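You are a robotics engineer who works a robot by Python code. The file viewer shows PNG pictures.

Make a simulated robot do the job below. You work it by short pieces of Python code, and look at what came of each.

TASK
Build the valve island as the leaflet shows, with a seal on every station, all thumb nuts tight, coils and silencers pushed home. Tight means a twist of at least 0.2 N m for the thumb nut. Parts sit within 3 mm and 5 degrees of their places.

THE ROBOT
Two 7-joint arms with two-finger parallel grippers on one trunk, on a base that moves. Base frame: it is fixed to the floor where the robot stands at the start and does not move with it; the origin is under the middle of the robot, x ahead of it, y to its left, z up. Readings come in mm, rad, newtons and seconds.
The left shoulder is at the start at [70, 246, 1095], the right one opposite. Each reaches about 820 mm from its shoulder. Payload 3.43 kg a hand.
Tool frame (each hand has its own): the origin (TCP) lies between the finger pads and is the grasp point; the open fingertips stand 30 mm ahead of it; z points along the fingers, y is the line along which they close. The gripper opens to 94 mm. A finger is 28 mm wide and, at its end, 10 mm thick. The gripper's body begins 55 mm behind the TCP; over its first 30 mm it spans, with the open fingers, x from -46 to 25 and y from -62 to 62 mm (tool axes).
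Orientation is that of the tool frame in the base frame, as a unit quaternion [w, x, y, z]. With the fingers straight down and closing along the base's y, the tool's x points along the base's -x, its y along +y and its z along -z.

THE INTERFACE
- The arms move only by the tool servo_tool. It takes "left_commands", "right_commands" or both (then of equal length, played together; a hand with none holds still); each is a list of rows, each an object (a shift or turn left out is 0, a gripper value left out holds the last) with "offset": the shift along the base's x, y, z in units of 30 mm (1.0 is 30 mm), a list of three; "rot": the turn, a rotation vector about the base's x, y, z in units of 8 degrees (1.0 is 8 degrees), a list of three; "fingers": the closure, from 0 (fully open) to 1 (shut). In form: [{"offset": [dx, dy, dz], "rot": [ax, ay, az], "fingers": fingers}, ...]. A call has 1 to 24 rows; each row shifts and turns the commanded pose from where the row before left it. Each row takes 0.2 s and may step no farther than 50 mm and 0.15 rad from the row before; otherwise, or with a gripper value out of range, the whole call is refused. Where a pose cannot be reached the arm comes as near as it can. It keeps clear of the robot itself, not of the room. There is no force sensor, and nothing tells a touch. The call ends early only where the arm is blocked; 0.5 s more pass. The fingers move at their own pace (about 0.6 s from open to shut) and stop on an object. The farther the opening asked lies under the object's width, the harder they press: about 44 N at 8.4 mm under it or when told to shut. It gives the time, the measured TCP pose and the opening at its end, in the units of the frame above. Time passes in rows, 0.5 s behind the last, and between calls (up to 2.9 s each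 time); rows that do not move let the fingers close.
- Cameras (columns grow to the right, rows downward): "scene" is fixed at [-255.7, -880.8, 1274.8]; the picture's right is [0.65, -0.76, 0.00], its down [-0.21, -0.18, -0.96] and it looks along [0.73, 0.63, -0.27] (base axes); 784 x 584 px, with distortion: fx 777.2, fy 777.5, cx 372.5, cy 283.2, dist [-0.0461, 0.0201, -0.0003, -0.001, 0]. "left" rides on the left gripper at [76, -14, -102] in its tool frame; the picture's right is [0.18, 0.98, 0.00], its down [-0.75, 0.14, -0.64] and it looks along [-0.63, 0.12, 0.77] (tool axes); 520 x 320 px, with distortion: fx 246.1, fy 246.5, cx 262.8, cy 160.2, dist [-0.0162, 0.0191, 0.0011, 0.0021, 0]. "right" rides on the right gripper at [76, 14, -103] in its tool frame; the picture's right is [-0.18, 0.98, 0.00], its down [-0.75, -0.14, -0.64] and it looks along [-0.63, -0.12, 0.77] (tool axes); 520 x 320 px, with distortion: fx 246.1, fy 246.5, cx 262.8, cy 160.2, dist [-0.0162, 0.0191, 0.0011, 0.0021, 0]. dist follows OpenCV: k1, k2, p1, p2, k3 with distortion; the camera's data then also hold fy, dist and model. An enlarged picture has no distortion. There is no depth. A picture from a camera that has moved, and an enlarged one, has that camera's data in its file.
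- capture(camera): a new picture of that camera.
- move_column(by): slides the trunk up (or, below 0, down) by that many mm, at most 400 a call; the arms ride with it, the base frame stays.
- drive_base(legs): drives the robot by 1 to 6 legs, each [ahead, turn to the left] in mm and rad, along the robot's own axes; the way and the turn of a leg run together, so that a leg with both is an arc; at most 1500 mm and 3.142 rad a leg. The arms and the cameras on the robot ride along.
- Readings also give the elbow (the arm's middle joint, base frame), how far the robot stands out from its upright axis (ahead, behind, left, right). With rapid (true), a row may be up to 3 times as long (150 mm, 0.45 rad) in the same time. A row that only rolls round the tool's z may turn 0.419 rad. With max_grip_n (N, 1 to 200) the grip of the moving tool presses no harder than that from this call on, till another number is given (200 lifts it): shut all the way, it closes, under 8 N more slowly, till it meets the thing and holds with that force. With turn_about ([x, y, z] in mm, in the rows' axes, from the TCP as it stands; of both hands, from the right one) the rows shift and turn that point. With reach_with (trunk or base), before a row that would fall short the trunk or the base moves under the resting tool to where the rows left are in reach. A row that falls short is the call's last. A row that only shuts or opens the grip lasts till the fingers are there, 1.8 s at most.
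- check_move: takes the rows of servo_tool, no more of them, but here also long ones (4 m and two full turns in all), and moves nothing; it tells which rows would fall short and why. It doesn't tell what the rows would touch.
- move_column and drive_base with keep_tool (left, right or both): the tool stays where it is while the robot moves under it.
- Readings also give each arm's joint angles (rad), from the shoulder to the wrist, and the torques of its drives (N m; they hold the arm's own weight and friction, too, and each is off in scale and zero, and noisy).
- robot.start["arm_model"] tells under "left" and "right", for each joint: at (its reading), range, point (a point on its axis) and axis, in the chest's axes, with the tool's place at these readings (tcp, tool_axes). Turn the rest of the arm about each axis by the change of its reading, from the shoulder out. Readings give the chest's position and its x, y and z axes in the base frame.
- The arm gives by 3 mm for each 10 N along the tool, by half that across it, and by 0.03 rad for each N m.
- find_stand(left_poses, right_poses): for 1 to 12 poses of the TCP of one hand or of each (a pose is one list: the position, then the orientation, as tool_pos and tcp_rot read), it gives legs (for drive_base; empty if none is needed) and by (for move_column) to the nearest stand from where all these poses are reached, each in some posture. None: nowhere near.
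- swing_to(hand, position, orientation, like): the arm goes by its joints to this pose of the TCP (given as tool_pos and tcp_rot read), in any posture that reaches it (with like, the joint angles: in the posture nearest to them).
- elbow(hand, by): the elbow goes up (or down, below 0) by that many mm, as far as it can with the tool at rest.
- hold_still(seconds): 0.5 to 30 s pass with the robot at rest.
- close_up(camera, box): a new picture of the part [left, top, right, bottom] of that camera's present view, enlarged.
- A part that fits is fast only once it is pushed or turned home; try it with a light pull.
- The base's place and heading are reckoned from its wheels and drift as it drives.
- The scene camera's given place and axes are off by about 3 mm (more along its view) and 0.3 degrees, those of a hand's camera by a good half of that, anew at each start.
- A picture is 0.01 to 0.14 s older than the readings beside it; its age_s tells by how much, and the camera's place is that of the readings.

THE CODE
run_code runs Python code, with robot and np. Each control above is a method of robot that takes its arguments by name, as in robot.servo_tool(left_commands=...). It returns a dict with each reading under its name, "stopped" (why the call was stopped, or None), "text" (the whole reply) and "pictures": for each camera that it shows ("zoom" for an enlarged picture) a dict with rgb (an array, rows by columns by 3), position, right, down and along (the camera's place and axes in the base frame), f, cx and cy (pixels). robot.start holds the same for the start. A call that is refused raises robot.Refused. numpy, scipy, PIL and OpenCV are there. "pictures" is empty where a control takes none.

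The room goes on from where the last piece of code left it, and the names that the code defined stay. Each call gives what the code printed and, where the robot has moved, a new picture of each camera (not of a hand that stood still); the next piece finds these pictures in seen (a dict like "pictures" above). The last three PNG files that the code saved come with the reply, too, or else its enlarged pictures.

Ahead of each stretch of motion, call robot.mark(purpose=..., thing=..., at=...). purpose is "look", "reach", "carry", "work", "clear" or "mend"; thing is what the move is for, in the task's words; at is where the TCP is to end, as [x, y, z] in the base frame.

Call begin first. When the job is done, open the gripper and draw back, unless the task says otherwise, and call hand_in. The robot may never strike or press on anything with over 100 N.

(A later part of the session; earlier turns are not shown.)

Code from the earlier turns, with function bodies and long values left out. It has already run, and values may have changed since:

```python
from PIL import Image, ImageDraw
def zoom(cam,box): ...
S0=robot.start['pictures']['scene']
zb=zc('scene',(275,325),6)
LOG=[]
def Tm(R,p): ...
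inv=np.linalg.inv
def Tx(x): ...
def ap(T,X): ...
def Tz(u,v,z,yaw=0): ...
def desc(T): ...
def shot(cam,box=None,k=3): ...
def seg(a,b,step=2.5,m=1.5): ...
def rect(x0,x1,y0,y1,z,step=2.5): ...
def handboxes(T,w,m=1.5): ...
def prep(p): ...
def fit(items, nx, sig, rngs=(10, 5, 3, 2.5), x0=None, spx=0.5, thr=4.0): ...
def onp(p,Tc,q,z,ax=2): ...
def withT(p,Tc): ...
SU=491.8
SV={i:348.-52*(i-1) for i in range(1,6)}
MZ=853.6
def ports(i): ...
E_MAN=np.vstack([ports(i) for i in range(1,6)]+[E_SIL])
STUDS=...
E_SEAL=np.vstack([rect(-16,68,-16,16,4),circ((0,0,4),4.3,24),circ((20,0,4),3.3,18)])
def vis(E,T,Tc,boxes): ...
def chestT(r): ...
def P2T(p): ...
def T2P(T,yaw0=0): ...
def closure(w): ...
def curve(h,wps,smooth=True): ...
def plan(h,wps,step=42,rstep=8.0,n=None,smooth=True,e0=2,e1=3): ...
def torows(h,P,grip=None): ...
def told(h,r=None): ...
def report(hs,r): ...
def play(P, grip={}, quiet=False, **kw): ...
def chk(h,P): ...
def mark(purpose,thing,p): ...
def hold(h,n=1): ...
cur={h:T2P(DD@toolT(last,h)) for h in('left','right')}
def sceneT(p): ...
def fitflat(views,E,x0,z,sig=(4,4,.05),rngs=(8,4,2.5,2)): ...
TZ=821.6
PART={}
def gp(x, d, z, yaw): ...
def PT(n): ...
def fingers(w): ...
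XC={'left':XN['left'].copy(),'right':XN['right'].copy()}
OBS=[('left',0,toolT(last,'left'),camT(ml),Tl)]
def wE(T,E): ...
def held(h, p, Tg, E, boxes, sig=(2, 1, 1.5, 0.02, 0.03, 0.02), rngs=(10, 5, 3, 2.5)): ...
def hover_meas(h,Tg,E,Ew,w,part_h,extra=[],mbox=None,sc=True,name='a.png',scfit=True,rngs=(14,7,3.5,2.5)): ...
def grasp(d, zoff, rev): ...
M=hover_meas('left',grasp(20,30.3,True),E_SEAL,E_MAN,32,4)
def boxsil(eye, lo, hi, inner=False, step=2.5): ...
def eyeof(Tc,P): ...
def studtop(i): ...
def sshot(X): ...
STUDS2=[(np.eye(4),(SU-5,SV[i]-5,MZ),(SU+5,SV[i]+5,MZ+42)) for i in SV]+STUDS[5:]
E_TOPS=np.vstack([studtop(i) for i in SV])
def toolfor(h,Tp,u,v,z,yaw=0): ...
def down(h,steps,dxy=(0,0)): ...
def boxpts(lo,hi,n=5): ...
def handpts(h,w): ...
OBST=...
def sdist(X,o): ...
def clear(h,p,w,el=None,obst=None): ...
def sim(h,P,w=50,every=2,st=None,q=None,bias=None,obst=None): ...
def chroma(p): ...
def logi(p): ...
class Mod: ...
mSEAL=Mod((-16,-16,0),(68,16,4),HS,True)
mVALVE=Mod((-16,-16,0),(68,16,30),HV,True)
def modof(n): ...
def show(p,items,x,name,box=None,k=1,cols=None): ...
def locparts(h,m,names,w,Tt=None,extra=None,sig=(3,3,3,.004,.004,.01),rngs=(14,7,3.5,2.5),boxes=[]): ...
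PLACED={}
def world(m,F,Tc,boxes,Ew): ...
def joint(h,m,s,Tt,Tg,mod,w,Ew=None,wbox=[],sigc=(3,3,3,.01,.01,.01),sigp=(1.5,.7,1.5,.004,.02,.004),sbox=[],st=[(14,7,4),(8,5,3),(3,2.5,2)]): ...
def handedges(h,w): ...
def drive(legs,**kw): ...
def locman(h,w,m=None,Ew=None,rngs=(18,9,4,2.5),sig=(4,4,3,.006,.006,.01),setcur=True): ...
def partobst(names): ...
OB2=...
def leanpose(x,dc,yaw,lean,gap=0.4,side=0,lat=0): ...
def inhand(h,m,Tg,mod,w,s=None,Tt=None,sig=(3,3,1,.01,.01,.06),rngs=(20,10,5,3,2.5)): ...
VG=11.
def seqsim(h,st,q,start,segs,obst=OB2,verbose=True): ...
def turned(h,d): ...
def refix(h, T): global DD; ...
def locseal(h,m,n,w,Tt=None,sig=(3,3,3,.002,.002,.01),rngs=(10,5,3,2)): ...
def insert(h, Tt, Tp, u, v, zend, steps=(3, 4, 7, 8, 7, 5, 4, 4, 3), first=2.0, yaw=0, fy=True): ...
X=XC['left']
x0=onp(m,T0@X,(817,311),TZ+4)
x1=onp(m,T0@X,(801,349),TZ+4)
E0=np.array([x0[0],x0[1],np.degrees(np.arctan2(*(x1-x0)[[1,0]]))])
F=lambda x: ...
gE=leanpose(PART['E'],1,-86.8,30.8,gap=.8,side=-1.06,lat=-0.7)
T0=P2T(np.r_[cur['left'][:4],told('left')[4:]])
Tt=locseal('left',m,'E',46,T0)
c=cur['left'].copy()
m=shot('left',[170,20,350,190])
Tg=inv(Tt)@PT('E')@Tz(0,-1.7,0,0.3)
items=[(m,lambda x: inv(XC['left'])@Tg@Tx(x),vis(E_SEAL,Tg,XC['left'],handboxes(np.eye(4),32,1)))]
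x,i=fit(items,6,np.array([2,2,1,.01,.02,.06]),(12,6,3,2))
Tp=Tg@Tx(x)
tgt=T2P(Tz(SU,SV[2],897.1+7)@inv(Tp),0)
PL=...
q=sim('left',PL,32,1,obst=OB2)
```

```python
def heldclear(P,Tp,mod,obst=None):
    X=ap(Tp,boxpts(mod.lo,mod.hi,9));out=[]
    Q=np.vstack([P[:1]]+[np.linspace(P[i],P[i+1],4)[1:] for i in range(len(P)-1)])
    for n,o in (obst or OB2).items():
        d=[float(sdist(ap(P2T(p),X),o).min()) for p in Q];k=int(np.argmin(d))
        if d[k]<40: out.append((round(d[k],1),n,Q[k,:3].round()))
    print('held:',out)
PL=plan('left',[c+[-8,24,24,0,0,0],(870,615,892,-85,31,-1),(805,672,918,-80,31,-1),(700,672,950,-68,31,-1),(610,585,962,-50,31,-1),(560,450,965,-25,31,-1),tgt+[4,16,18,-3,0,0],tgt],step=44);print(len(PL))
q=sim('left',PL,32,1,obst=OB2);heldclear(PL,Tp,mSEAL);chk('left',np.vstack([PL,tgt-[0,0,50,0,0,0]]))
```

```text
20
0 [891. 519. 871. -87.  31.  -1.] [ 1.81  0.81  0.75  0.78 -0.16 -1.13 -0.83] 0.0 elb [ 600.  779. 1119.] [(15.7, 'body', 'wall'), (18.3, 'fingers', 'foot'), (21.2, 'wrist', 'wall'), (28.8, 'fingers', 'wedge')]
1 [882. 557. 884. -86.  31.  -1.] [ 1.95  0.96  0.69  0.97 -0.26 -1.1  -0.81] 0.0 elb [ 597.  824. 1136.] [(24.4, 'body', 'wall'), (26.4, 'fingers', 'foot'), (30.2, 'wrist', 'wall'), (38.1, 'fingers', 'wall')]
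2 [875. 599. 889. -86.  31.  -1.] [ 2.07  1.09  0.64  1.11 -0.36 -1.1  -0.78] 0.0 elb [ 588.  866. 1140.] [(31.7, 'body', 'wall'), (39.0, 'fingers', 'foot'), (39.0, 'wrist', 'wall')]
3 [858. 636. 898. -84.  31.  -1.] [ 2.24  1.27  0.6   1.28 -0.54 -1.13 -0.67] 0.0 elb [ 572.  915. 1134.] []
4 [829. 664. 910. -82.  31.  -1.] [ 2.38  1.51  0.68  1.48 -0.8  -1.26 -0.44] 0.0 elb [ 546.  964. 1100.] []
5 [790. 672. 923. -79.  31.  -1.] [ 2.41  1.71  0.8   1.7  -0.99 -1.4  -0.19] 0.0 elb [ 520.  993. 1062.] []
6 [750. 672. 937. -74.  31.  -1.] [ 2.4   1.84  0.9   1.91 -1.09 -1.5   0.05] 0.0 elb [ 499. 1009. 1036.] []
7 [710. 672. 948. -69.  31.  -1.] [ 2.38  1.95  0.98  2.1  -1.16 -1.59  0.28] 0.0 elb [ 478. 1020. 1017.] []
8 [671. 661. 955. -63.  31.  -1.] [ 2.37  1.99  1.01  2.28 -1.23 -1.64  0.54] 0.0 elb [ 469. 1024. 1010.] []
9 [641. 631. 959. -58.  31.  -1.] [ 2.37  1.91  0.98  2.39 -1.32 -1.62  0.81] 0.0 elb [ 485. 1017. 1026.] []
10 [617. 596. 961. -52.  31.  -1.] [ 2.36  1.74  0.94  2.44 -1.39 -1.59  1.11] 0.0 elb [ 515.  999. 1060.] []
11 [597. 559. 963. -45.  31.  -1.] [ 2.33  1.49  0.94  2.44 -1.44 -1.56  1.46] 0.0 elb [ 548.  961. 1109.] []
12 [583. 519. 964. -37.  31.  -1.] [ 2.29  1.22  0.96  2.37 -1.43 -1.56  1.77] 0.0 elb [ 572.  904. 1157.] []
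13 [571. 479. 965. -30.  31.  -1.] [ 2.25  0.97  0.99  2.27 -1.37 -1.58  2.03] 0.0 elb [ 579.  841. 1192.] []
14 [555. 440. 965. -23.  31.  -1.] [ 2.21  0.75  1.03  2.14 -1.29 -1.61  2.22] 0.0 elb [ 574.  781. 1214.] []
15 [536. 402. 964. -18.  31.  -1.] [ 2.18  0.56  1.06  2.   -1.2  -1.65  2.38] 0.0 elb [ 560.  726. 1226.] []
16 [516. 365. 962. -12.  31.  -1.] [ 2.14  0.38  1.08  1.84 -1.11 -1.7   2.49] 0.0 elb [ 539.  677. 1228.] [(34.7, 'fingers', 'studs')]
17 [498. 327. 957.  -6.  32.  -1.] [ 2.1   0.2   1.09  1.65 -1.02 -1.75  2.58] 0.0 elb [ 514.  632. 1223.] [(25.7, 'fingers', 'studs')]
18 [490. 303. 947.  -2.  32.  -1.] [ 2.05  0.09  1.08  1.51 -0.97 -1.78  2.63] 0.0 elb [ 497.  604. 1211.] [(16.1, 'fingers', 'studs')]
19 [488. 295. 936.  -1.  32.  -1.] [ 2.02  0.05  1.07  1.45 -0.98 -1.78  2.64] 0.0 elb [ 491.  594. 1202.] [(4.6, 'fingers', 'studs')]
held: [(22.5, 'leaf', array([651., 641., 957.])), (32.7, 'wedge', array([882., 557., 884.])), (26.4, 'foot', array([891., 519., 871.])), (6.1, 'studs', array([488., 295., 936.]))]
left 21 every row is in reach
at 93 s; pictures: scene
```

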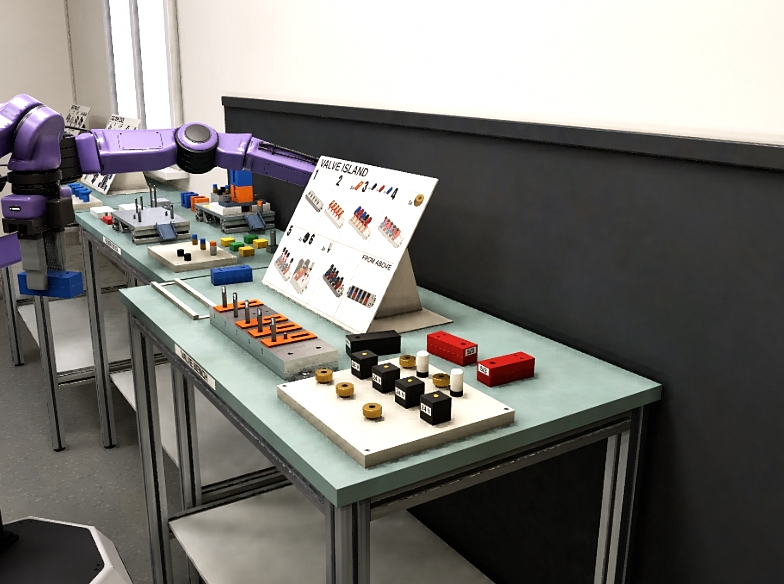

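```python
zn=zoom('scene',[90,150,290,300]);Ts_=sceneT(zn)
Image.fromarray(zn['rgb']).save('a.png')
for q in [(135,245),(188,238),(112,228),(175,272),(240,262),(148,252),(225,235),(275,228)]: print(q,onp(S0,sceneT(S0),q,TZ).round())
for q,v in [((136,198),1250),((172,203),1200),((153,185),1400),((201,238),870)]: print(q,onp(S0,sceneT(S0),q,v,1).round())
```

```text
(135, 245) [ 532. 1094.  822.]
(188, 238) [ 679. 1102.  822.]
(112, 228) [ 536. 1353.  822.]
(175, 272) [534. 768. 822.]
(240, 262) [696. 776. 822.]
(148, 252) [539. 997. 822.]
(225, 235) [ 778. 1084.  822.]
(275, 228) [ 936. 1096.  822.]
(136, 198) [ 586. 1250.  919.]
(172, 203) [ 672. 1200.  904.]
(153, 185) [ 679. 1400.  929.]
(201, 238) [636. 870. 870.]
at 93 s; pictures: a.png
```

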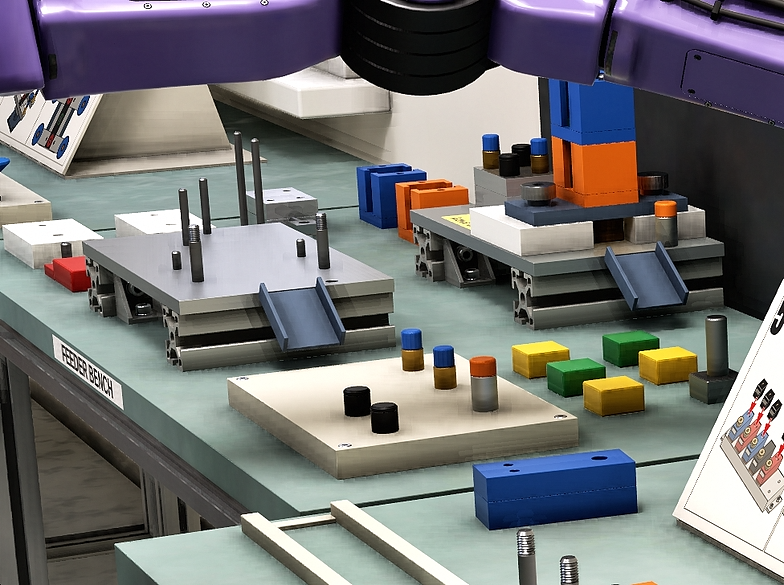

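```python
mark('carry','seal',tgt);r=play({'left':PL})
m=shot('left');s=sshot([SU+20,SV[2],895])
Tt,Tp=joint('left',m,s,P2T(cur['left']),Tp,mSEAL,32,sigc=(4,4,3,.006,.006,.01),sigp=(1.5,1,1.5,.01,.03,.02),st=[(24,12,5),(8,5,3),(3,2.5,2)])
```

```text
left t 97.6 cmd [487.96 295.4  936.06  -0.64  31.63  -1.42] | read-cmd [ 3.52  1.16 -0.76 -0.02 -0.06 -0.19] w 30.9 q [2.136, -0.014, 0.929, 1.454, -0.89, -1.62, 2.552] elb [ 466.  589. 1230.]
tool [487.75 295.96 936.95  -0.73  31.54  -1.52] d [-0.22  0.56  0.89 -0.08 -0.09 -0.1 ]
in hand [  13.      0.07   30.37  177.77  -31.84 -179.72] {'n': 198, 'of': 247, 'med': 0.34, 'inl': 0.83, 'sd': array([0.06, 0.11, 0.09, 0.12, 0.03, 0.07])}
PART [492.56 296.77 904.27  -0.78   0.29  -0.17]
at 98 s; pictures: scene, left, a.png, b.png
```

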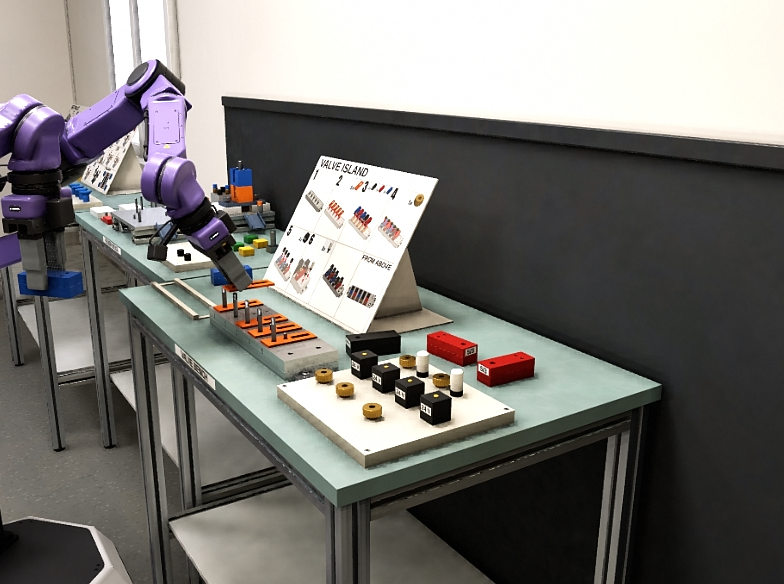

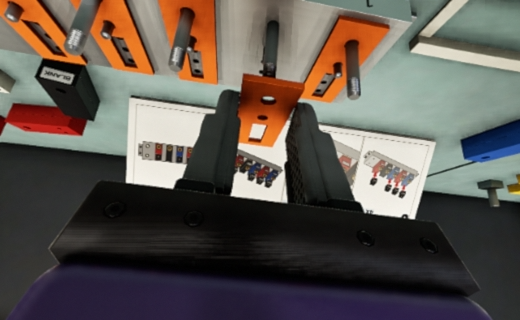

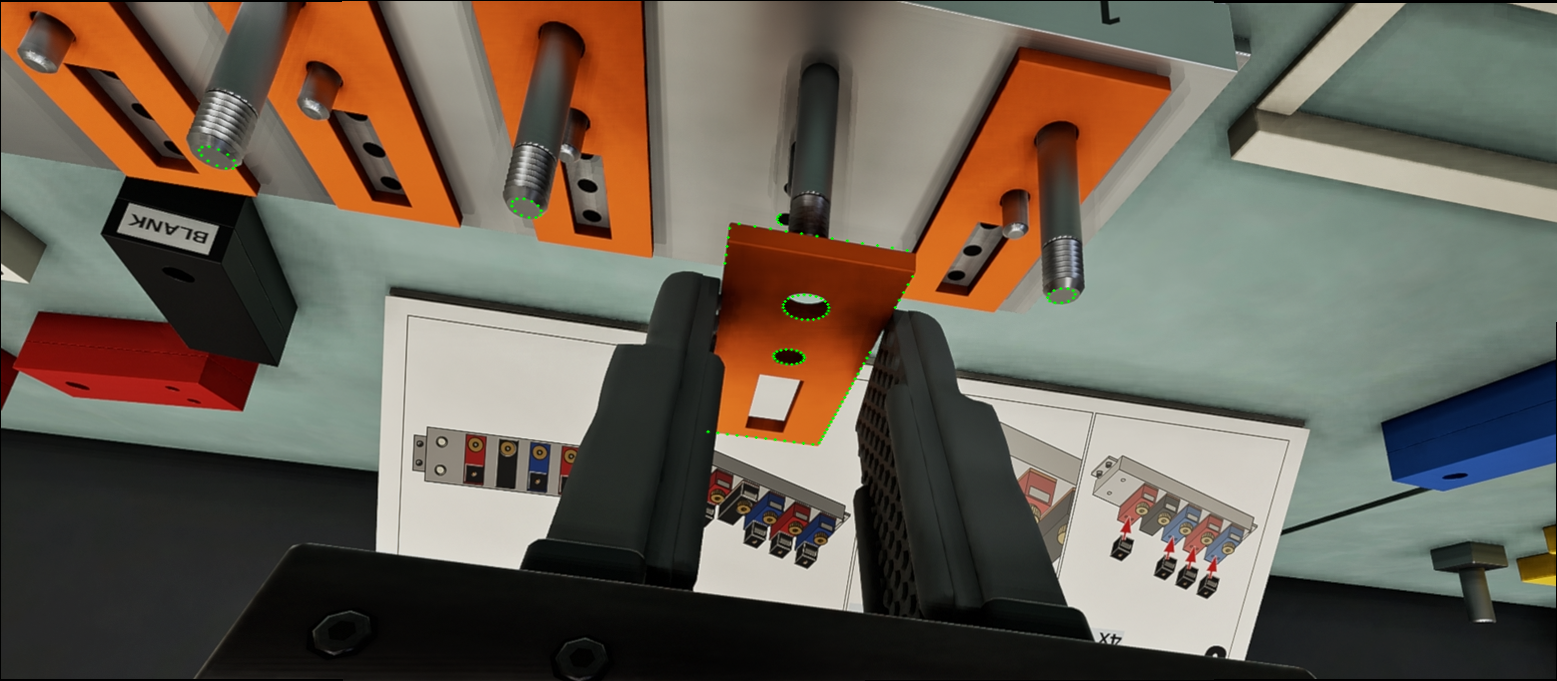

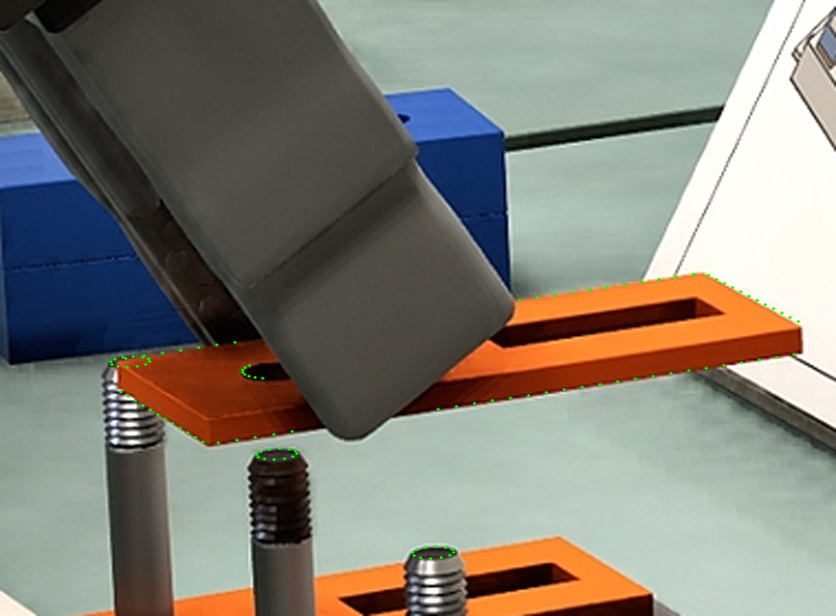

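```python
def cylsil(eye,c,r,z0,z1,step=2.5):
    d=np.array([eye[0]-c[0],eye[1]-c[1]]);L=np.linalg.norm(d);a0=np.arctan2(d[1],d[0]);da=np.arccos(min(1,r/L))
    return np.vstack([seg((c[0]+r*np.cos(a),c[1]+r*np.sin(a),z0),(c[0]+r*np.cos(a),c[1]+r*np.sin(a),z1),step,0.5) for a in(a0-da,a0+da)])
def world(m,F,Tc,boxes,Ew):
    pb=[(P,)+md.box for md,P in PLACED.values()]
    it=[(m,F,vis(Ew,np.eye(4),Tc,STUDS2+boxes+pb))]
    for i in SV:
        ob=[b for k,b in enumerate(STUDS) if k%5!=i-1]
        it.append((m,F,vis(cylsil(Tc[:3,3],(SU,SV[i]),4.,MZ+8,MZ+33),np.eye(4),Tc,ob+boxes+pb)))
    return it
Tt,Tp=joint('left',m,s,Tt,Tp,mSEAL,32,sigc=(2,2,2,.006,.006,.01),sigp=(1,1,1,.01,.02,.02),st=[(5,3),(5,3),(3,2.5,2)])
```

```text
tool [488.66 295.84 936.28  -0.87  31.69  -1.8 ] d [ 0.69  0.44  0.22 -0.22  0.06 -0.39]
in hand [  13.65   -0.19   29.15  177.48  -31.98 -179.81] {'n': 275, 'of': 348, 'med': 0.41, 'inl': 0.81, 'sd': array([0.06, 0.05, 0.05, 0.08, 0.03, 0.05])}
PART [492.36 296.51 904.31  -0.89   0.29  -0.07]
at 98 s; pictures: a.png, b.png
```

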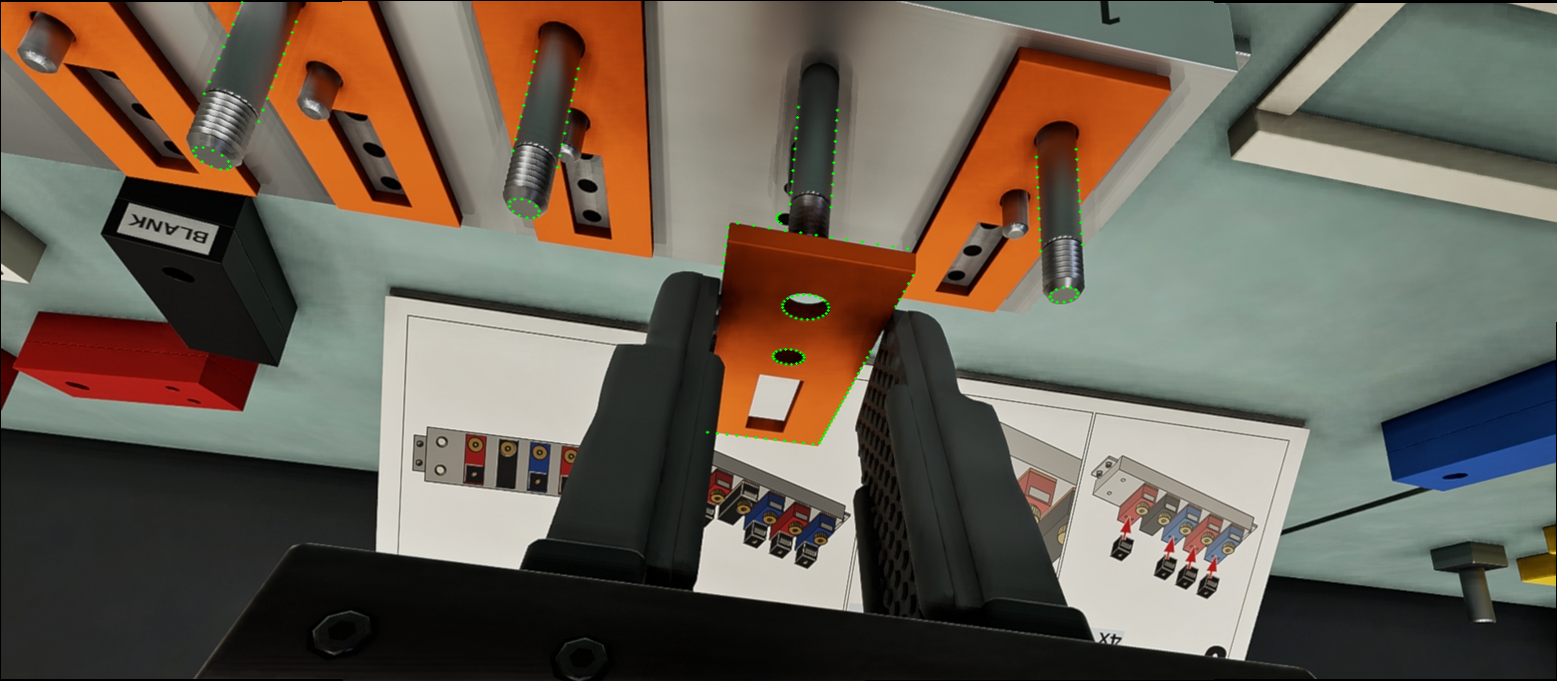

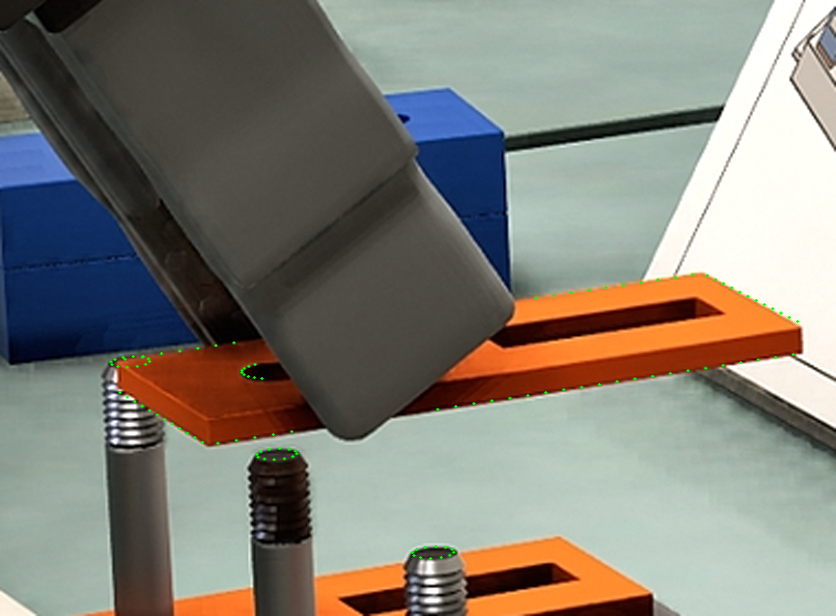

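```python
r=insert('left',Tt,Tp,SU,SV[2],MZ+1.0,steps=(3,4,7,8,6,3,3,4,4,3),first=4,fy=False)
m=shot('left');s=sshot([SU+20,SV[2],865])
Tt,Tp=joint('left',m,s,P2T(cur['left']),Tp,mSEAL,32,sigp=(1,1,1,.01,.04,.02))
```

```text
left t 100.2 cmd [488.1  295.33 886.57  -0.87  31.69  -1.8 ] | read-cmd [ 2.34  1.23 -0.37  0.21 -0.11  0.19] w 30.9 q [2.049, -0.052, 0.878, 1.44, -0.977, -1.538, 2.58] elb [ 467.  577. 1205.]
tool [487.46 295.01 886.07  -0.79  31.77  -1.54] d [-0.64 -0.32 -0.5   0.08  0.08  0.26]
in hand [  13.58   -0.24   28.89  178.11  -32.11 -179.89] {'n': 221, 'of': 276, 'med': 0.41, 'inl': 0.81, 'sd': array([0.03, 0.02, 0.03, 0.07, 0.03, 0.05])}
PART [491.13 295.5  854.36  -0.52   0.33  -0.05]
at 100 s; pictures: scene, left, a.png, b.png
```

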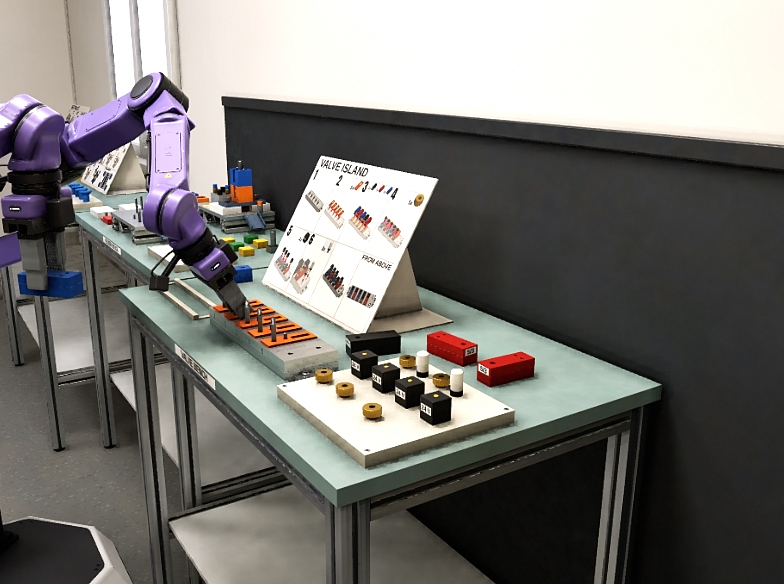

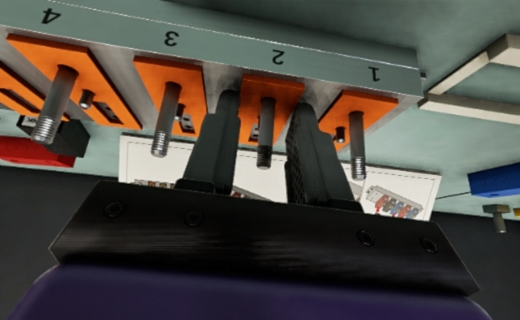

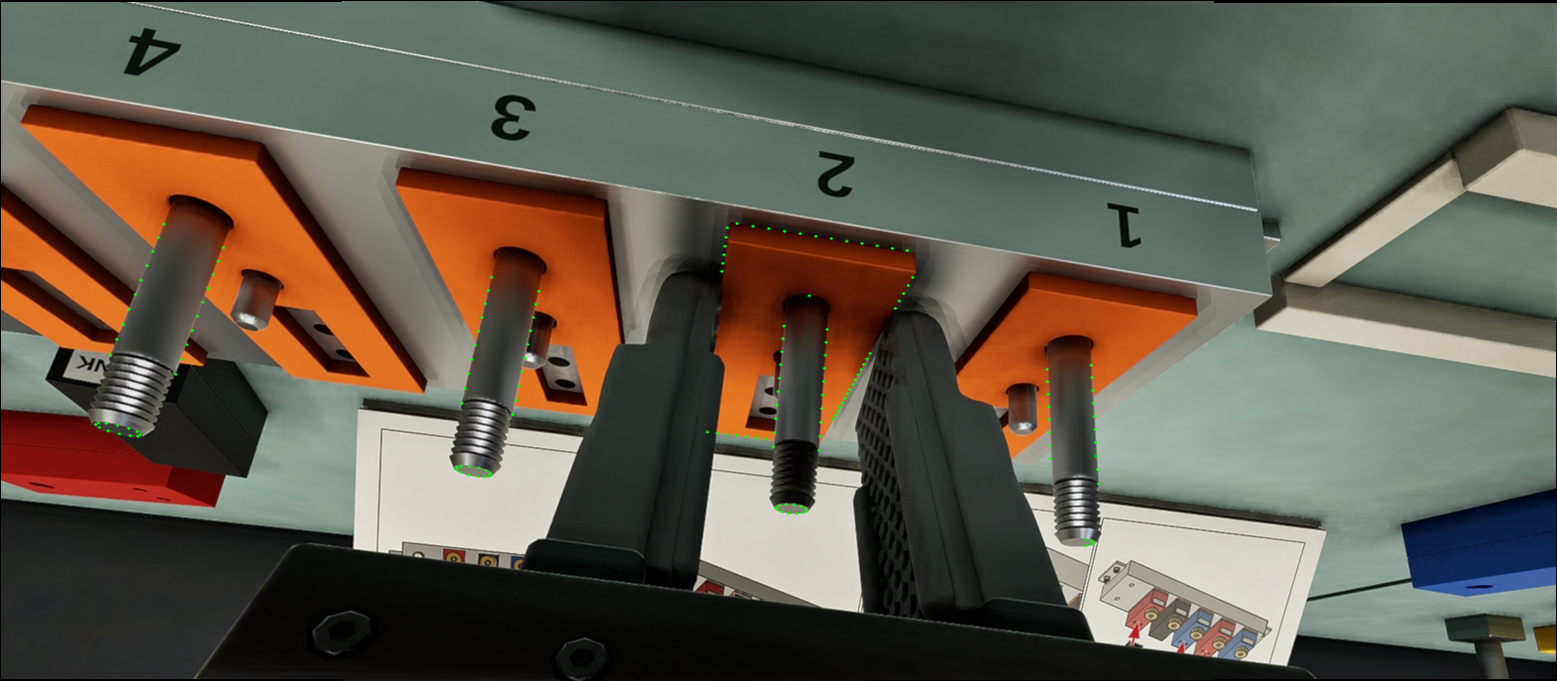

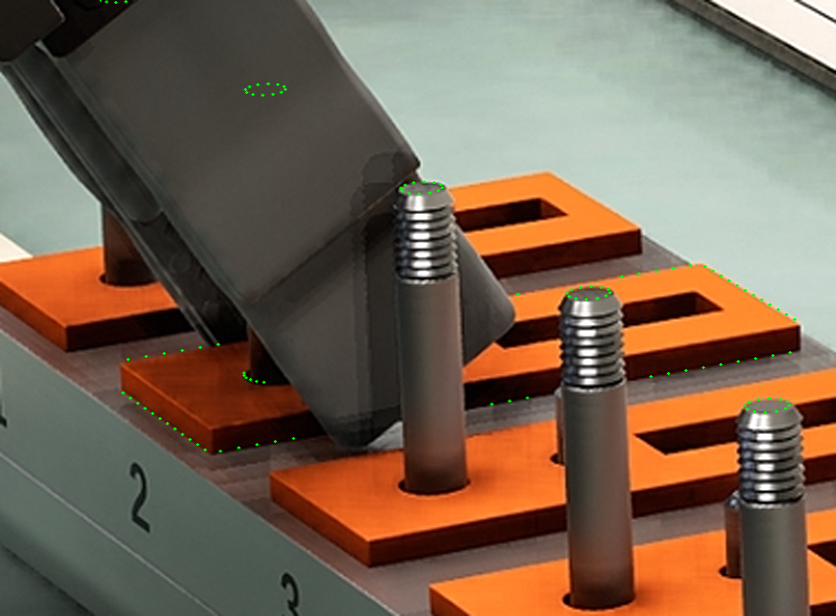

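```python
cur['left']=T2P(Tt,0);c=cur['left'].copy()
mark('clear','seal',c+[0,0,60,0,0,0])
r=play({'left':hold('left')},grip={'left':{0:44}},quiet=True)
PLACED['s2']=(mSEAL,Tz(SU,SV[2],MZ))
gV=gp(PART['blueL'],20,TZ+30+VG,PART['blueL'][2]-180);hV=gV+[0,0,32,0,0,0];print(gV)
PL=plan('left',[c+[0,0,30,0,0,0],c+[2,4,62,0,0,0],(550,450,955,-3,16,-1),hV+[-8,-25,25,0,2,0],hV]);print(len(PL))
q=sim('left',PL,44,2,obst=OB2)
mark('reach','blue valve',gV)
r=play({'left':PL},grip={'left':{4:52}})
m=shot('left');Tt=locparts('left',m,['blueL'],52,sig=(3,3,3,.002,.002,.01))
```

```text
[617.96 618.58 862.6   -7.06   0.     0.  ]
12
0 [487. 295. 906.  -1.  32.  -2.] [ 2.09 -0.05  0.89  1.44 -0.94 -1.57  2.57] 0.0 elb [ 465.  582. 1216.] [(-5.4, 'fingers', 'studs'), (18.6, 'fingers', 'man')]
2 [504. 334. 952.  -1.  29.  -1.] [ 2.22  0.13  0.92  1.62 -0.88 -1.58  2.52] 0.0 elb [ 489.  630. 1251.] [(22.1, 'fingers', 'studs')]
4 [533. 409. 955.  -2.  20.  -1.] [ 2.31  0.44  0.88  1.87 -0.9  -1.5   2.39] 0.0 elb [ 532.  712. 1259.] []
6 [564. 483. 953.  -4.  13.  -1.] [ 2.4   0.75  0.78  2.04 -0.89 -1.49  2.2 ] 0.0 elb [ 557.  800. 1244.] []
8 [595. 555. 936.  -6.   5.  -0.] [ 2.5   1.06  0.64  2.12 -0.89 -1.56  1.99] 0.0 elb [ 563.  883. 1202.] []
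10 [615. 610. 905.  -7.   1.   0.] [ 2.56  1.31  0.52  2.14 -0.94 -1.66  1.87] 0.0 elb [ 556.  936. 1150.] [(23.0, 'fingers', 'blueL')]
11 [618. 619. 895.  -7.  -0.   0.] [ 2.56  1.35  0.5   2.14 -0.96 -1.67  1.85] 0.0 elb [ 554.  943. 1140.] [(14.3, 'fingers', 'blueL')]
left t 103.8 cmd [617.96 618.58 894.6   -7.06  -0.     0.  ] | read-cmd [ 1.93  0.9  -1.6   0.15 -0.02 -0.11] w 51.9 q [2.429, 1.4, 0.649, 2.138, -0.965, -1.737, 1.878] elb [ 555.  948. 1123.]
tool [615.93 617.74 895.44  -7.27   0.24   0.06] d [-2.03 -0.84  0.84 -0.22  0.24  0.06] {'n': 170, 'of': 170, 'med': 0.45, 'inl': 0.86, 'sd': array([0.07, 0.07, 0.06])}
at 104 s; pictures: scene, left, a.png
```

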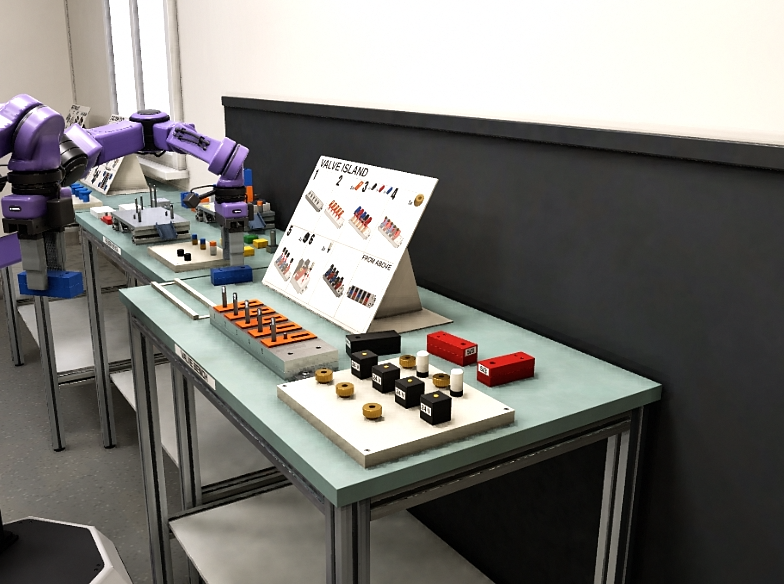

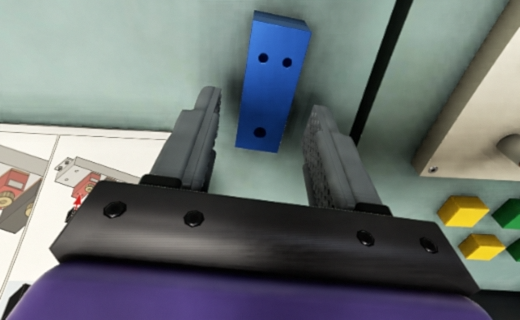

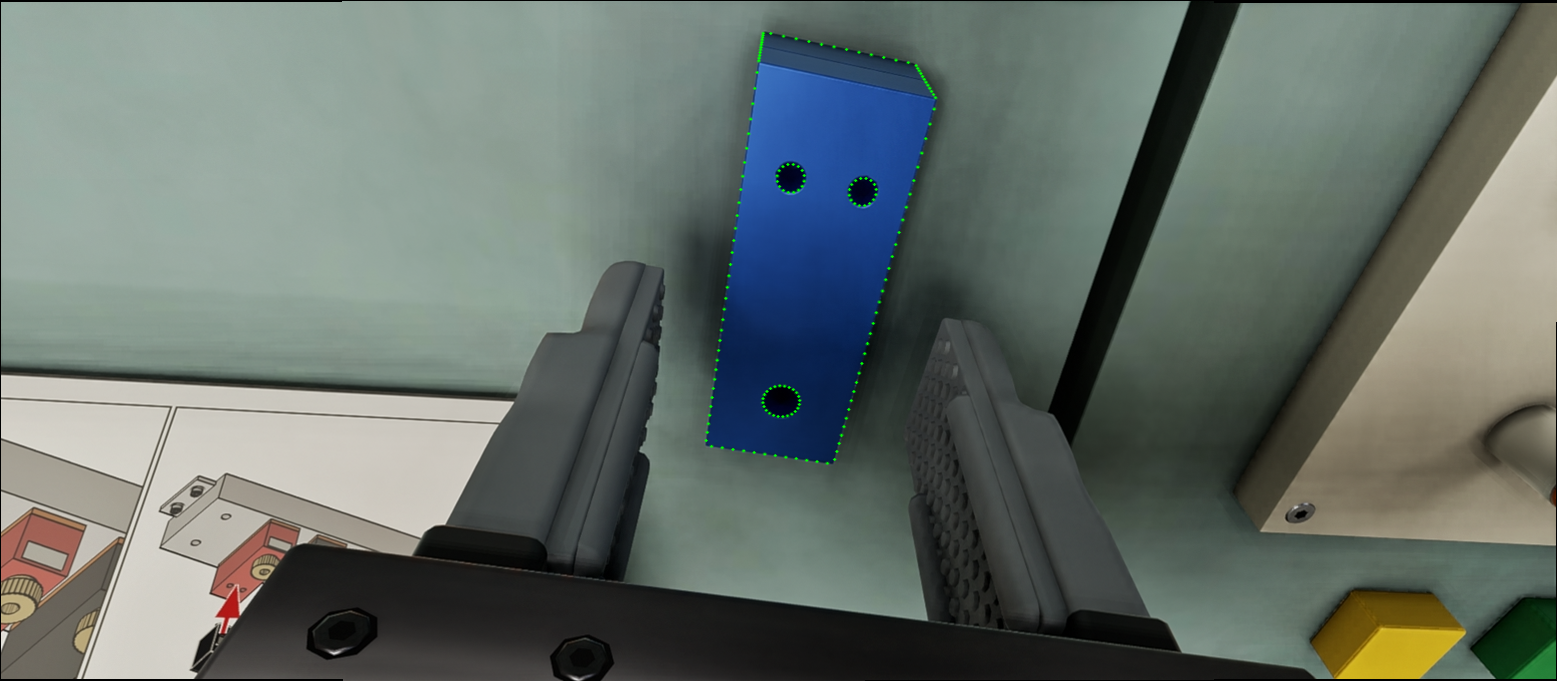

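```python
s=sshot([SU+20,SV[3],860]);Ts_=sceneT(s)
for i in SV:
    P=Tz(SU,SV[i],MZ);E=vis(E_SEAL[:-42],P,Ts_,STUDS+[(Tz(SU,SV[k],MZ),)+mSEAL.box for k in SV if k!=i])
    x,inf=fit([(s,lambda x: inv(Ts_)@P@Tx(x),E)],6,np.array([.5,.3,2,.01,.02,.02]),(5,3,2));print(i,desc(Tx(x)),inf['med'])
Image.fromarray(s['rgb']).save('c.png')
cur['left']=T2P(Tt,0);cur['left'][4:]=0
r=play({'left':np.array([gV+[0,0,21,0,0,0],gV+[0,0,8,0,0,0],gV])},quiet=True)
r=play({'left':hold('left')},grip={'left':{0:0}})
if 29<r['left_grip_width']<34 and not r['stopped']:
    del OB2['blueL']
    tgt=np.array([SU+20,SV[1],897.1+6+41,-180,0,0]);Tp=grasp(20,41,True)
    PL=plan('left',[gV+[-2,-3,36,-6,0,0],(590,540,945,-65),(540,420,962,-140),tgt+[2,8,13,5,0,0],tgt],rstep=8.4);print(len(PL))
    q=sim('left',PL,32,4,obst=OB2);heldclear(PL,Tp,mVALVE);chk('left',PL)
```

```text
1 [-0.14  0.02 -0.22  0.07  0.06  0.02] 0.04
2 [-0.26  0.01 -0.25  0.23  0.07  0.02] 0.06
3 [-0.28  0.02 -0.11  0.22  0.09  0.63] 0.05
4 [-0.39  0.04 -0.1   0.2   0.09 -0.02] 0.04
5 [-0.14 -0.   -0.16  0.16  0.06 -0.29] 0.05
left t 105.8 cmd [617.96 618.58 862.6   -7.06   0.     0.  ] | read-cmd [ 5.1   1.11 -2.5   0.29 -0.02 -0.11] w 31.7 q [2.358, 1.379, 0.616, 2.121, -1.065, -1.614, 1.829] elb [ 560.  939. 1123.]
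23
0 [617. 617. 883. -10.   0.   0.] [ 2.41  1.39  0.64  2.15 -1.   -1.7   1.82] 0.0 elb [ 557.  944. 1123.] []
4 [603. 578. 934. -42.   0.   0.] [ 2.44  1.21  0.73  2.1  -0.82 -1.71  1.34] 0.0 elb [ 566.  909. 1165.] []
8 [584. 526. 948. -74.   0.   0.] [ 2.36  1.    0.82  2.02 -0.74 -1.63  0.81] 0.0 elb [ 573.  856. 1198.] []
12 [ 563.  475.  958. -107.    0.    0.] [ 2.29  0.81  0.9   1.92 -0.68 -1.58  0.28] 0.0 elb [ 572.  803. 1217.] []
16 [ 540.  421.  962. -139.    0.    0.] [ 2.22  0.63  0.97  1.78 -0.63 -1.56 -0.25] 0.0 elb [ 565.  748. 1225.] []
20 [ 515.  361.  958. -172.    0.    0.] [ 2.13  0.43  1.03  1.59 -0.59 -1.56 -0.79] 0.0 elb [ 549.  687. 1221.] [(30.7, 'fingers', 'studs')]
22 [ 512.  348.  944. -180.    0.    0.] [ 2.09  0.38  1.03  1.55 -0.61 -1.53 -0.94] 0.0 elb [ 546.  673. 1213.] [(16.1, 'fingers', 'studs')]
held: [(30.8, 'leaf', array([617., 617., 883.])), (33.0, 'foot', array([617., 617., 883.])), (5.1, 'studs', array([512., 348., 944.]))]
left 23 every row is in reach
at 106 s; pictures: scene, left, c.png
```

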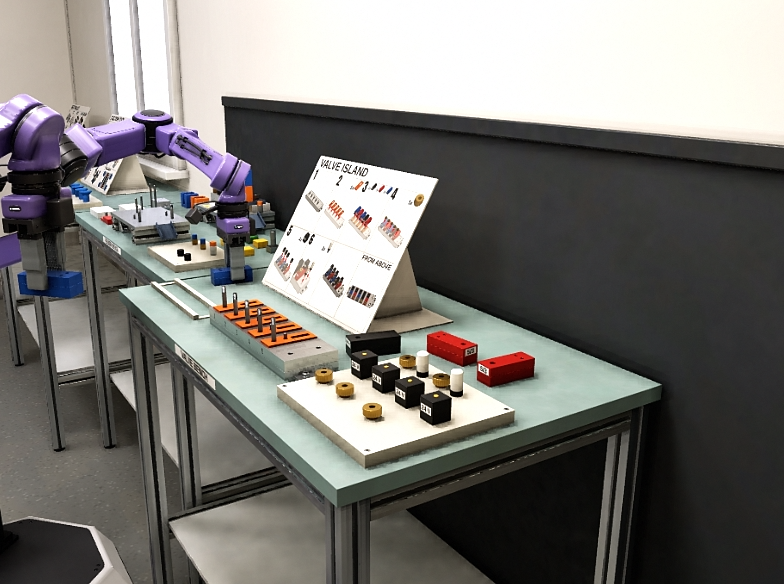

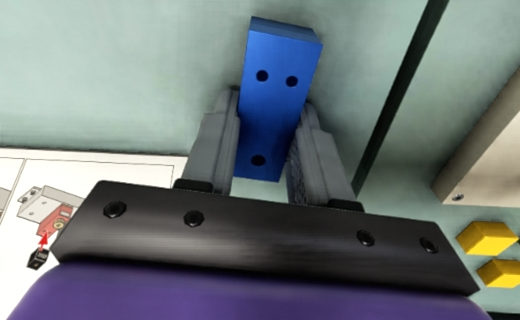

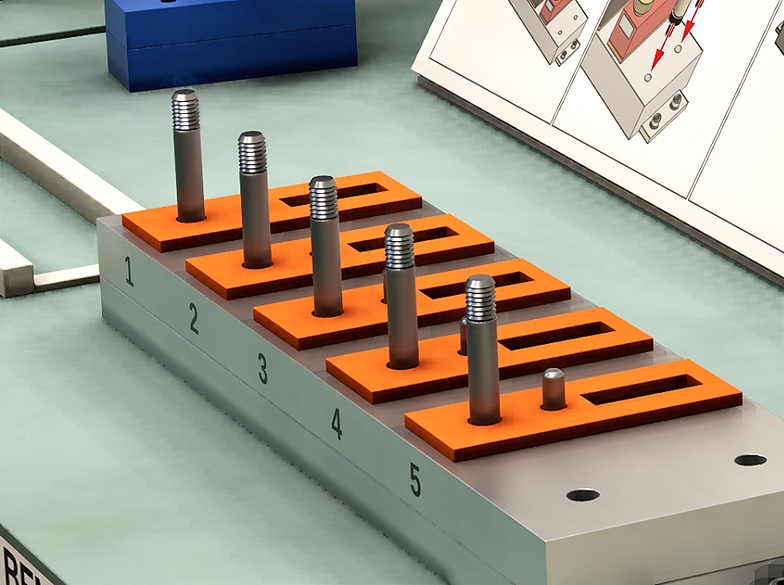

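```python
mark('carry','blue valve',tgt);r=play({'left':PL})
m=shot('left');s=sshot([SU+20,SV[1],905])
Tt,Tp=joint('left',m,s,P2T(cur['left']),grasp(20,41,True),mVALVE,32,sigc=(4,4,3,.006,.006,.01),sigp=(2,.7,1.5,.004,.01,.004),st=[(20,10,5),(8,5,3),(3,2.5,2)])
```

```text
left t 111.0 cmd [ 511.8  348.   944.1 -180.     0.     0. ] | read-cmd [ 3.17  1.55 -1.4   0.31 -0.28 -0.31] w 31.7 q [1.799, 0.485, 1.398, 1.548, -0.798, -1.826, -0.726] elb [ 571.  680. 1147.]
tool [ 515.47  350.91  944.22 -179.89    0.05   -1.04] d [ 3.67  2.91  0.12  0.11  0.05 -1.04]
in hand [ -19.49   -0.01   40.73 -179.86    0.19    0.05] {'n': 357, 'of': 426, 'med': 0.43, 'inl': 0.82, 'sd': array([0.07, 0.12, 0.06, 0.03, 0.05, 0.05])}
PART [495.95 350.15 903.52  -0.9   -0.15   0.06]
at 111 s; pictures: scene, left, a.png, b.png
```

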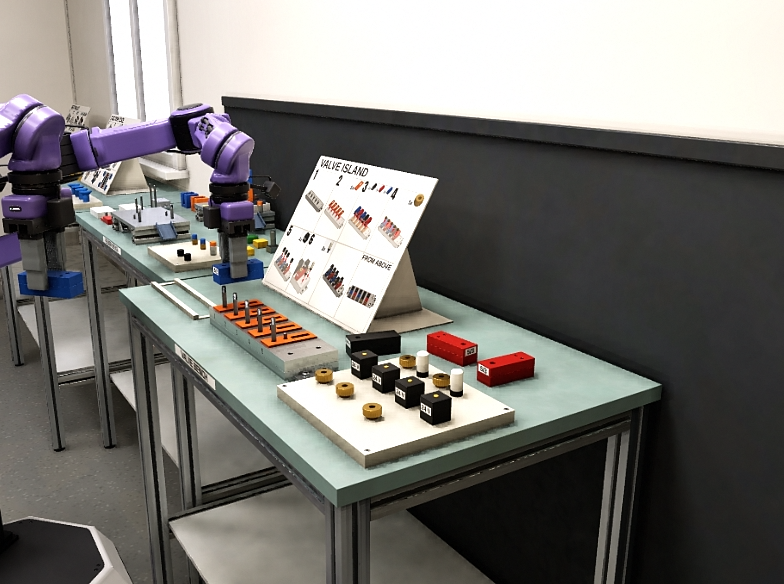

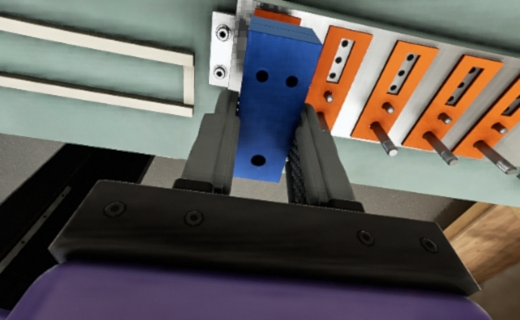

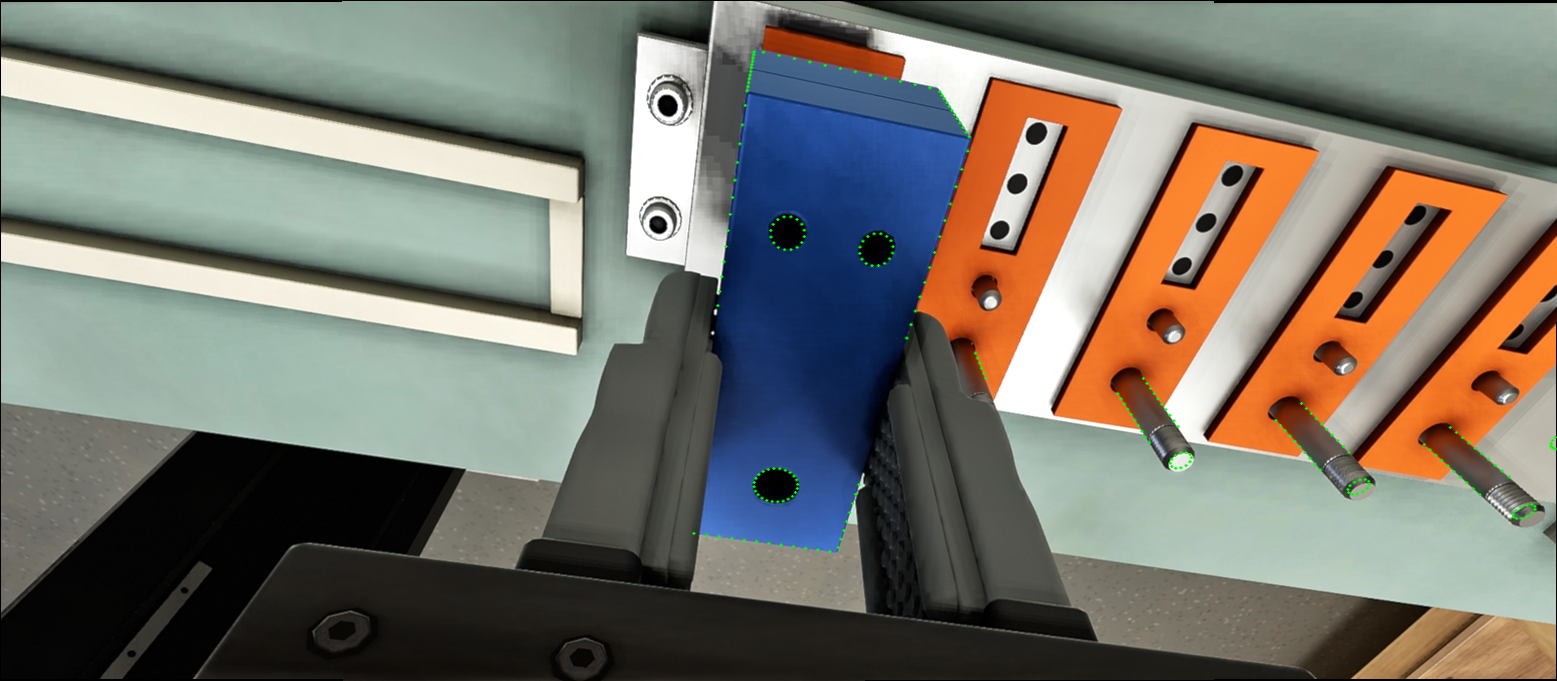

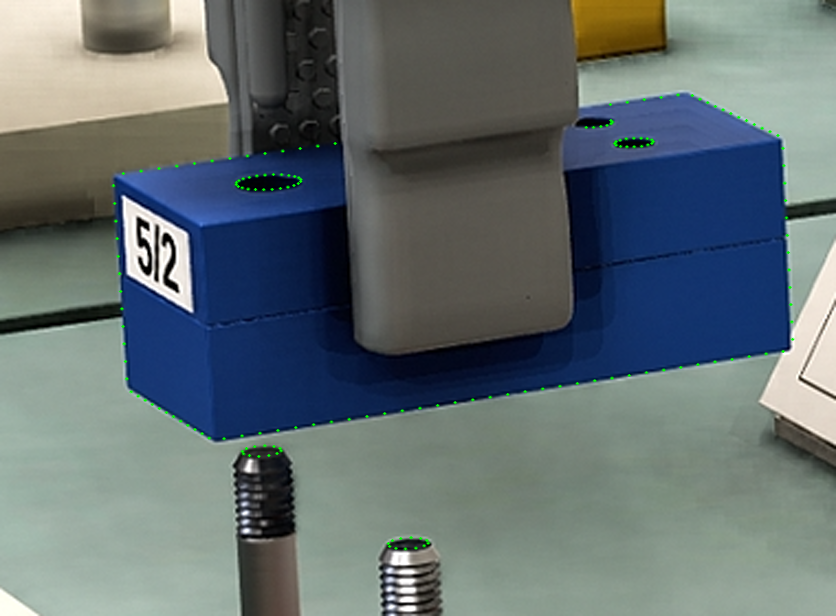

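```python
Tc1=OBS[2][4];m1=M['m']
def edgefit(p,Tc,mk,x0,boxes=[],rngs=(8,4,2.5)):
    E=vis(mk(x0[0]),np.eye(4),Tc,boxes);d=np.array(x0[1],float)
    x,i=fit([(p,lambda x: inv(Tc)@Tm(np.eye(3),d*x[0]),E)],1,np.array([2.]),rngs);return round(x0[0]+x[0],2),i['n'],i['med']
bx=handboxes(Tc1@inv(XC['left']),32,3)+[(Tz(SU+2,SV[1],902),)+mSEAL.box]+STUDS
fu=lambda u: seg((u,62,MZ),(u,374,MZ));fv=lambda v: seg((473,v,MZ),(563,v,MZ))
print('hand: front',edgefit(m1,Tc1,fu,(471.8,(1,0,0)),bx),'back',edgefit(m1,Tc1,fu,(563.8,(1,0,0)),bx),'left',edgefit(m1,Tc1,fv,(374.5,(0,1,0)),bx))
Tsb=sceneT(zb)
print('scene: front',edgefit(zb,Tsb,fu,(471.8,(1,0,0)),STUDS,(4,2)),'back',edgefit(zb,Tsb,fu,(563.8,(1,0,0)),STUDS,(4,2)),'left',edgefit(zb,Tsb,fv,(374.5,(0,1,0)),STUDS,(4,2)),'right',edgefit(zb,Tsb,fv,(61,(0,1,0)),STUDS,(4,2)))
```

```text
hand: front (np.float64(471.91), 34, 0.11) back (np.float64(563.58), 77, 0.04) left (np.float64(376.09), 20, 0.65)
scene: front (np.float64(471.69), 121, 0.14) back (np.float64(563.38), 121, 0.17) left (np.float64(375.57), 18, 0.06) right (np.float64(61.78), 36, 0.05)
at 111 s; pictures: none, as the robot has not moved
```

```python
src6=r'''
E_OUT=rect(471.8,563.6,61.9,375.9,MZ,5)
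E_MAN2=np.vstack([E_MAN,E_TOPS,E_OUT])
def occl():
    pb=[]
    for n,(md,P) in PLACED.items():
        if md is mSEAL: pb+=[(P,(-17,-17,0),(31,17,4)),(P,(61.5,-17,0),(69,17,4)),(P,(30,4.5,0),(62,17,4)),(P,(30,-17,0),(62,-4.5,4))]
        else: pb.append((P,)+md.box)
    return pb
def world(m,F,Tc,boxes,Ew):
    pb=occl()
    it=[(m,F,vis(Ew,np.eye(4),Tc,STUDS2+boxes+pb))]
    for i in SV:
        ob=[b for k,b in enumerate(STUDS) if k%5!=i-1]
        it.append((m,F,vis(cylsil(Tc[:3,3],(SU,SV[i]),4.,MZ+8,MZ+33,4),np.eye(4),Tc,ob+boxes+pb)))
    return it+[(m,F,vis(E,np.eye(4),Tc,STUDS2+boxes+[b for b in pb if b[0] is not P])) for P,E in LAND.values()]
LAND={}
'''
open('lib6.py','w').write(src6);exec(src6)
T0=P2T(np.r_[T2P(Tt,-180)[:4],0,0])
Tt,Tp=joint('left',m,s,T0,Tp,mVALVE,32,sigc=(3,3,3,.004,.004,.01),sigp=(2,.7,1.5,.004,.01,.004),st=[(10,5,3),(6,3),(3,2.5,2)])
```

```text
tool [ 514.76  349.05  944.5  -179.76    0.08    0.01] d [2.96 1.05 0.4  0.24 0.08 0.01]
in hand [-19.41   0.08  40.64 179.86   0.22   0.04] {'n': 521, 'of': 627, 'med': 0.43, 'inl': 0.81, 'sd': array([0.05, 0.05, 0.06, 0.03, 0.05, 0.05])}
PART [495.29 348.89 903.89  -0.14  -0.14   0.2 ]
at 111 s; pictures: a.png, b.png
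```

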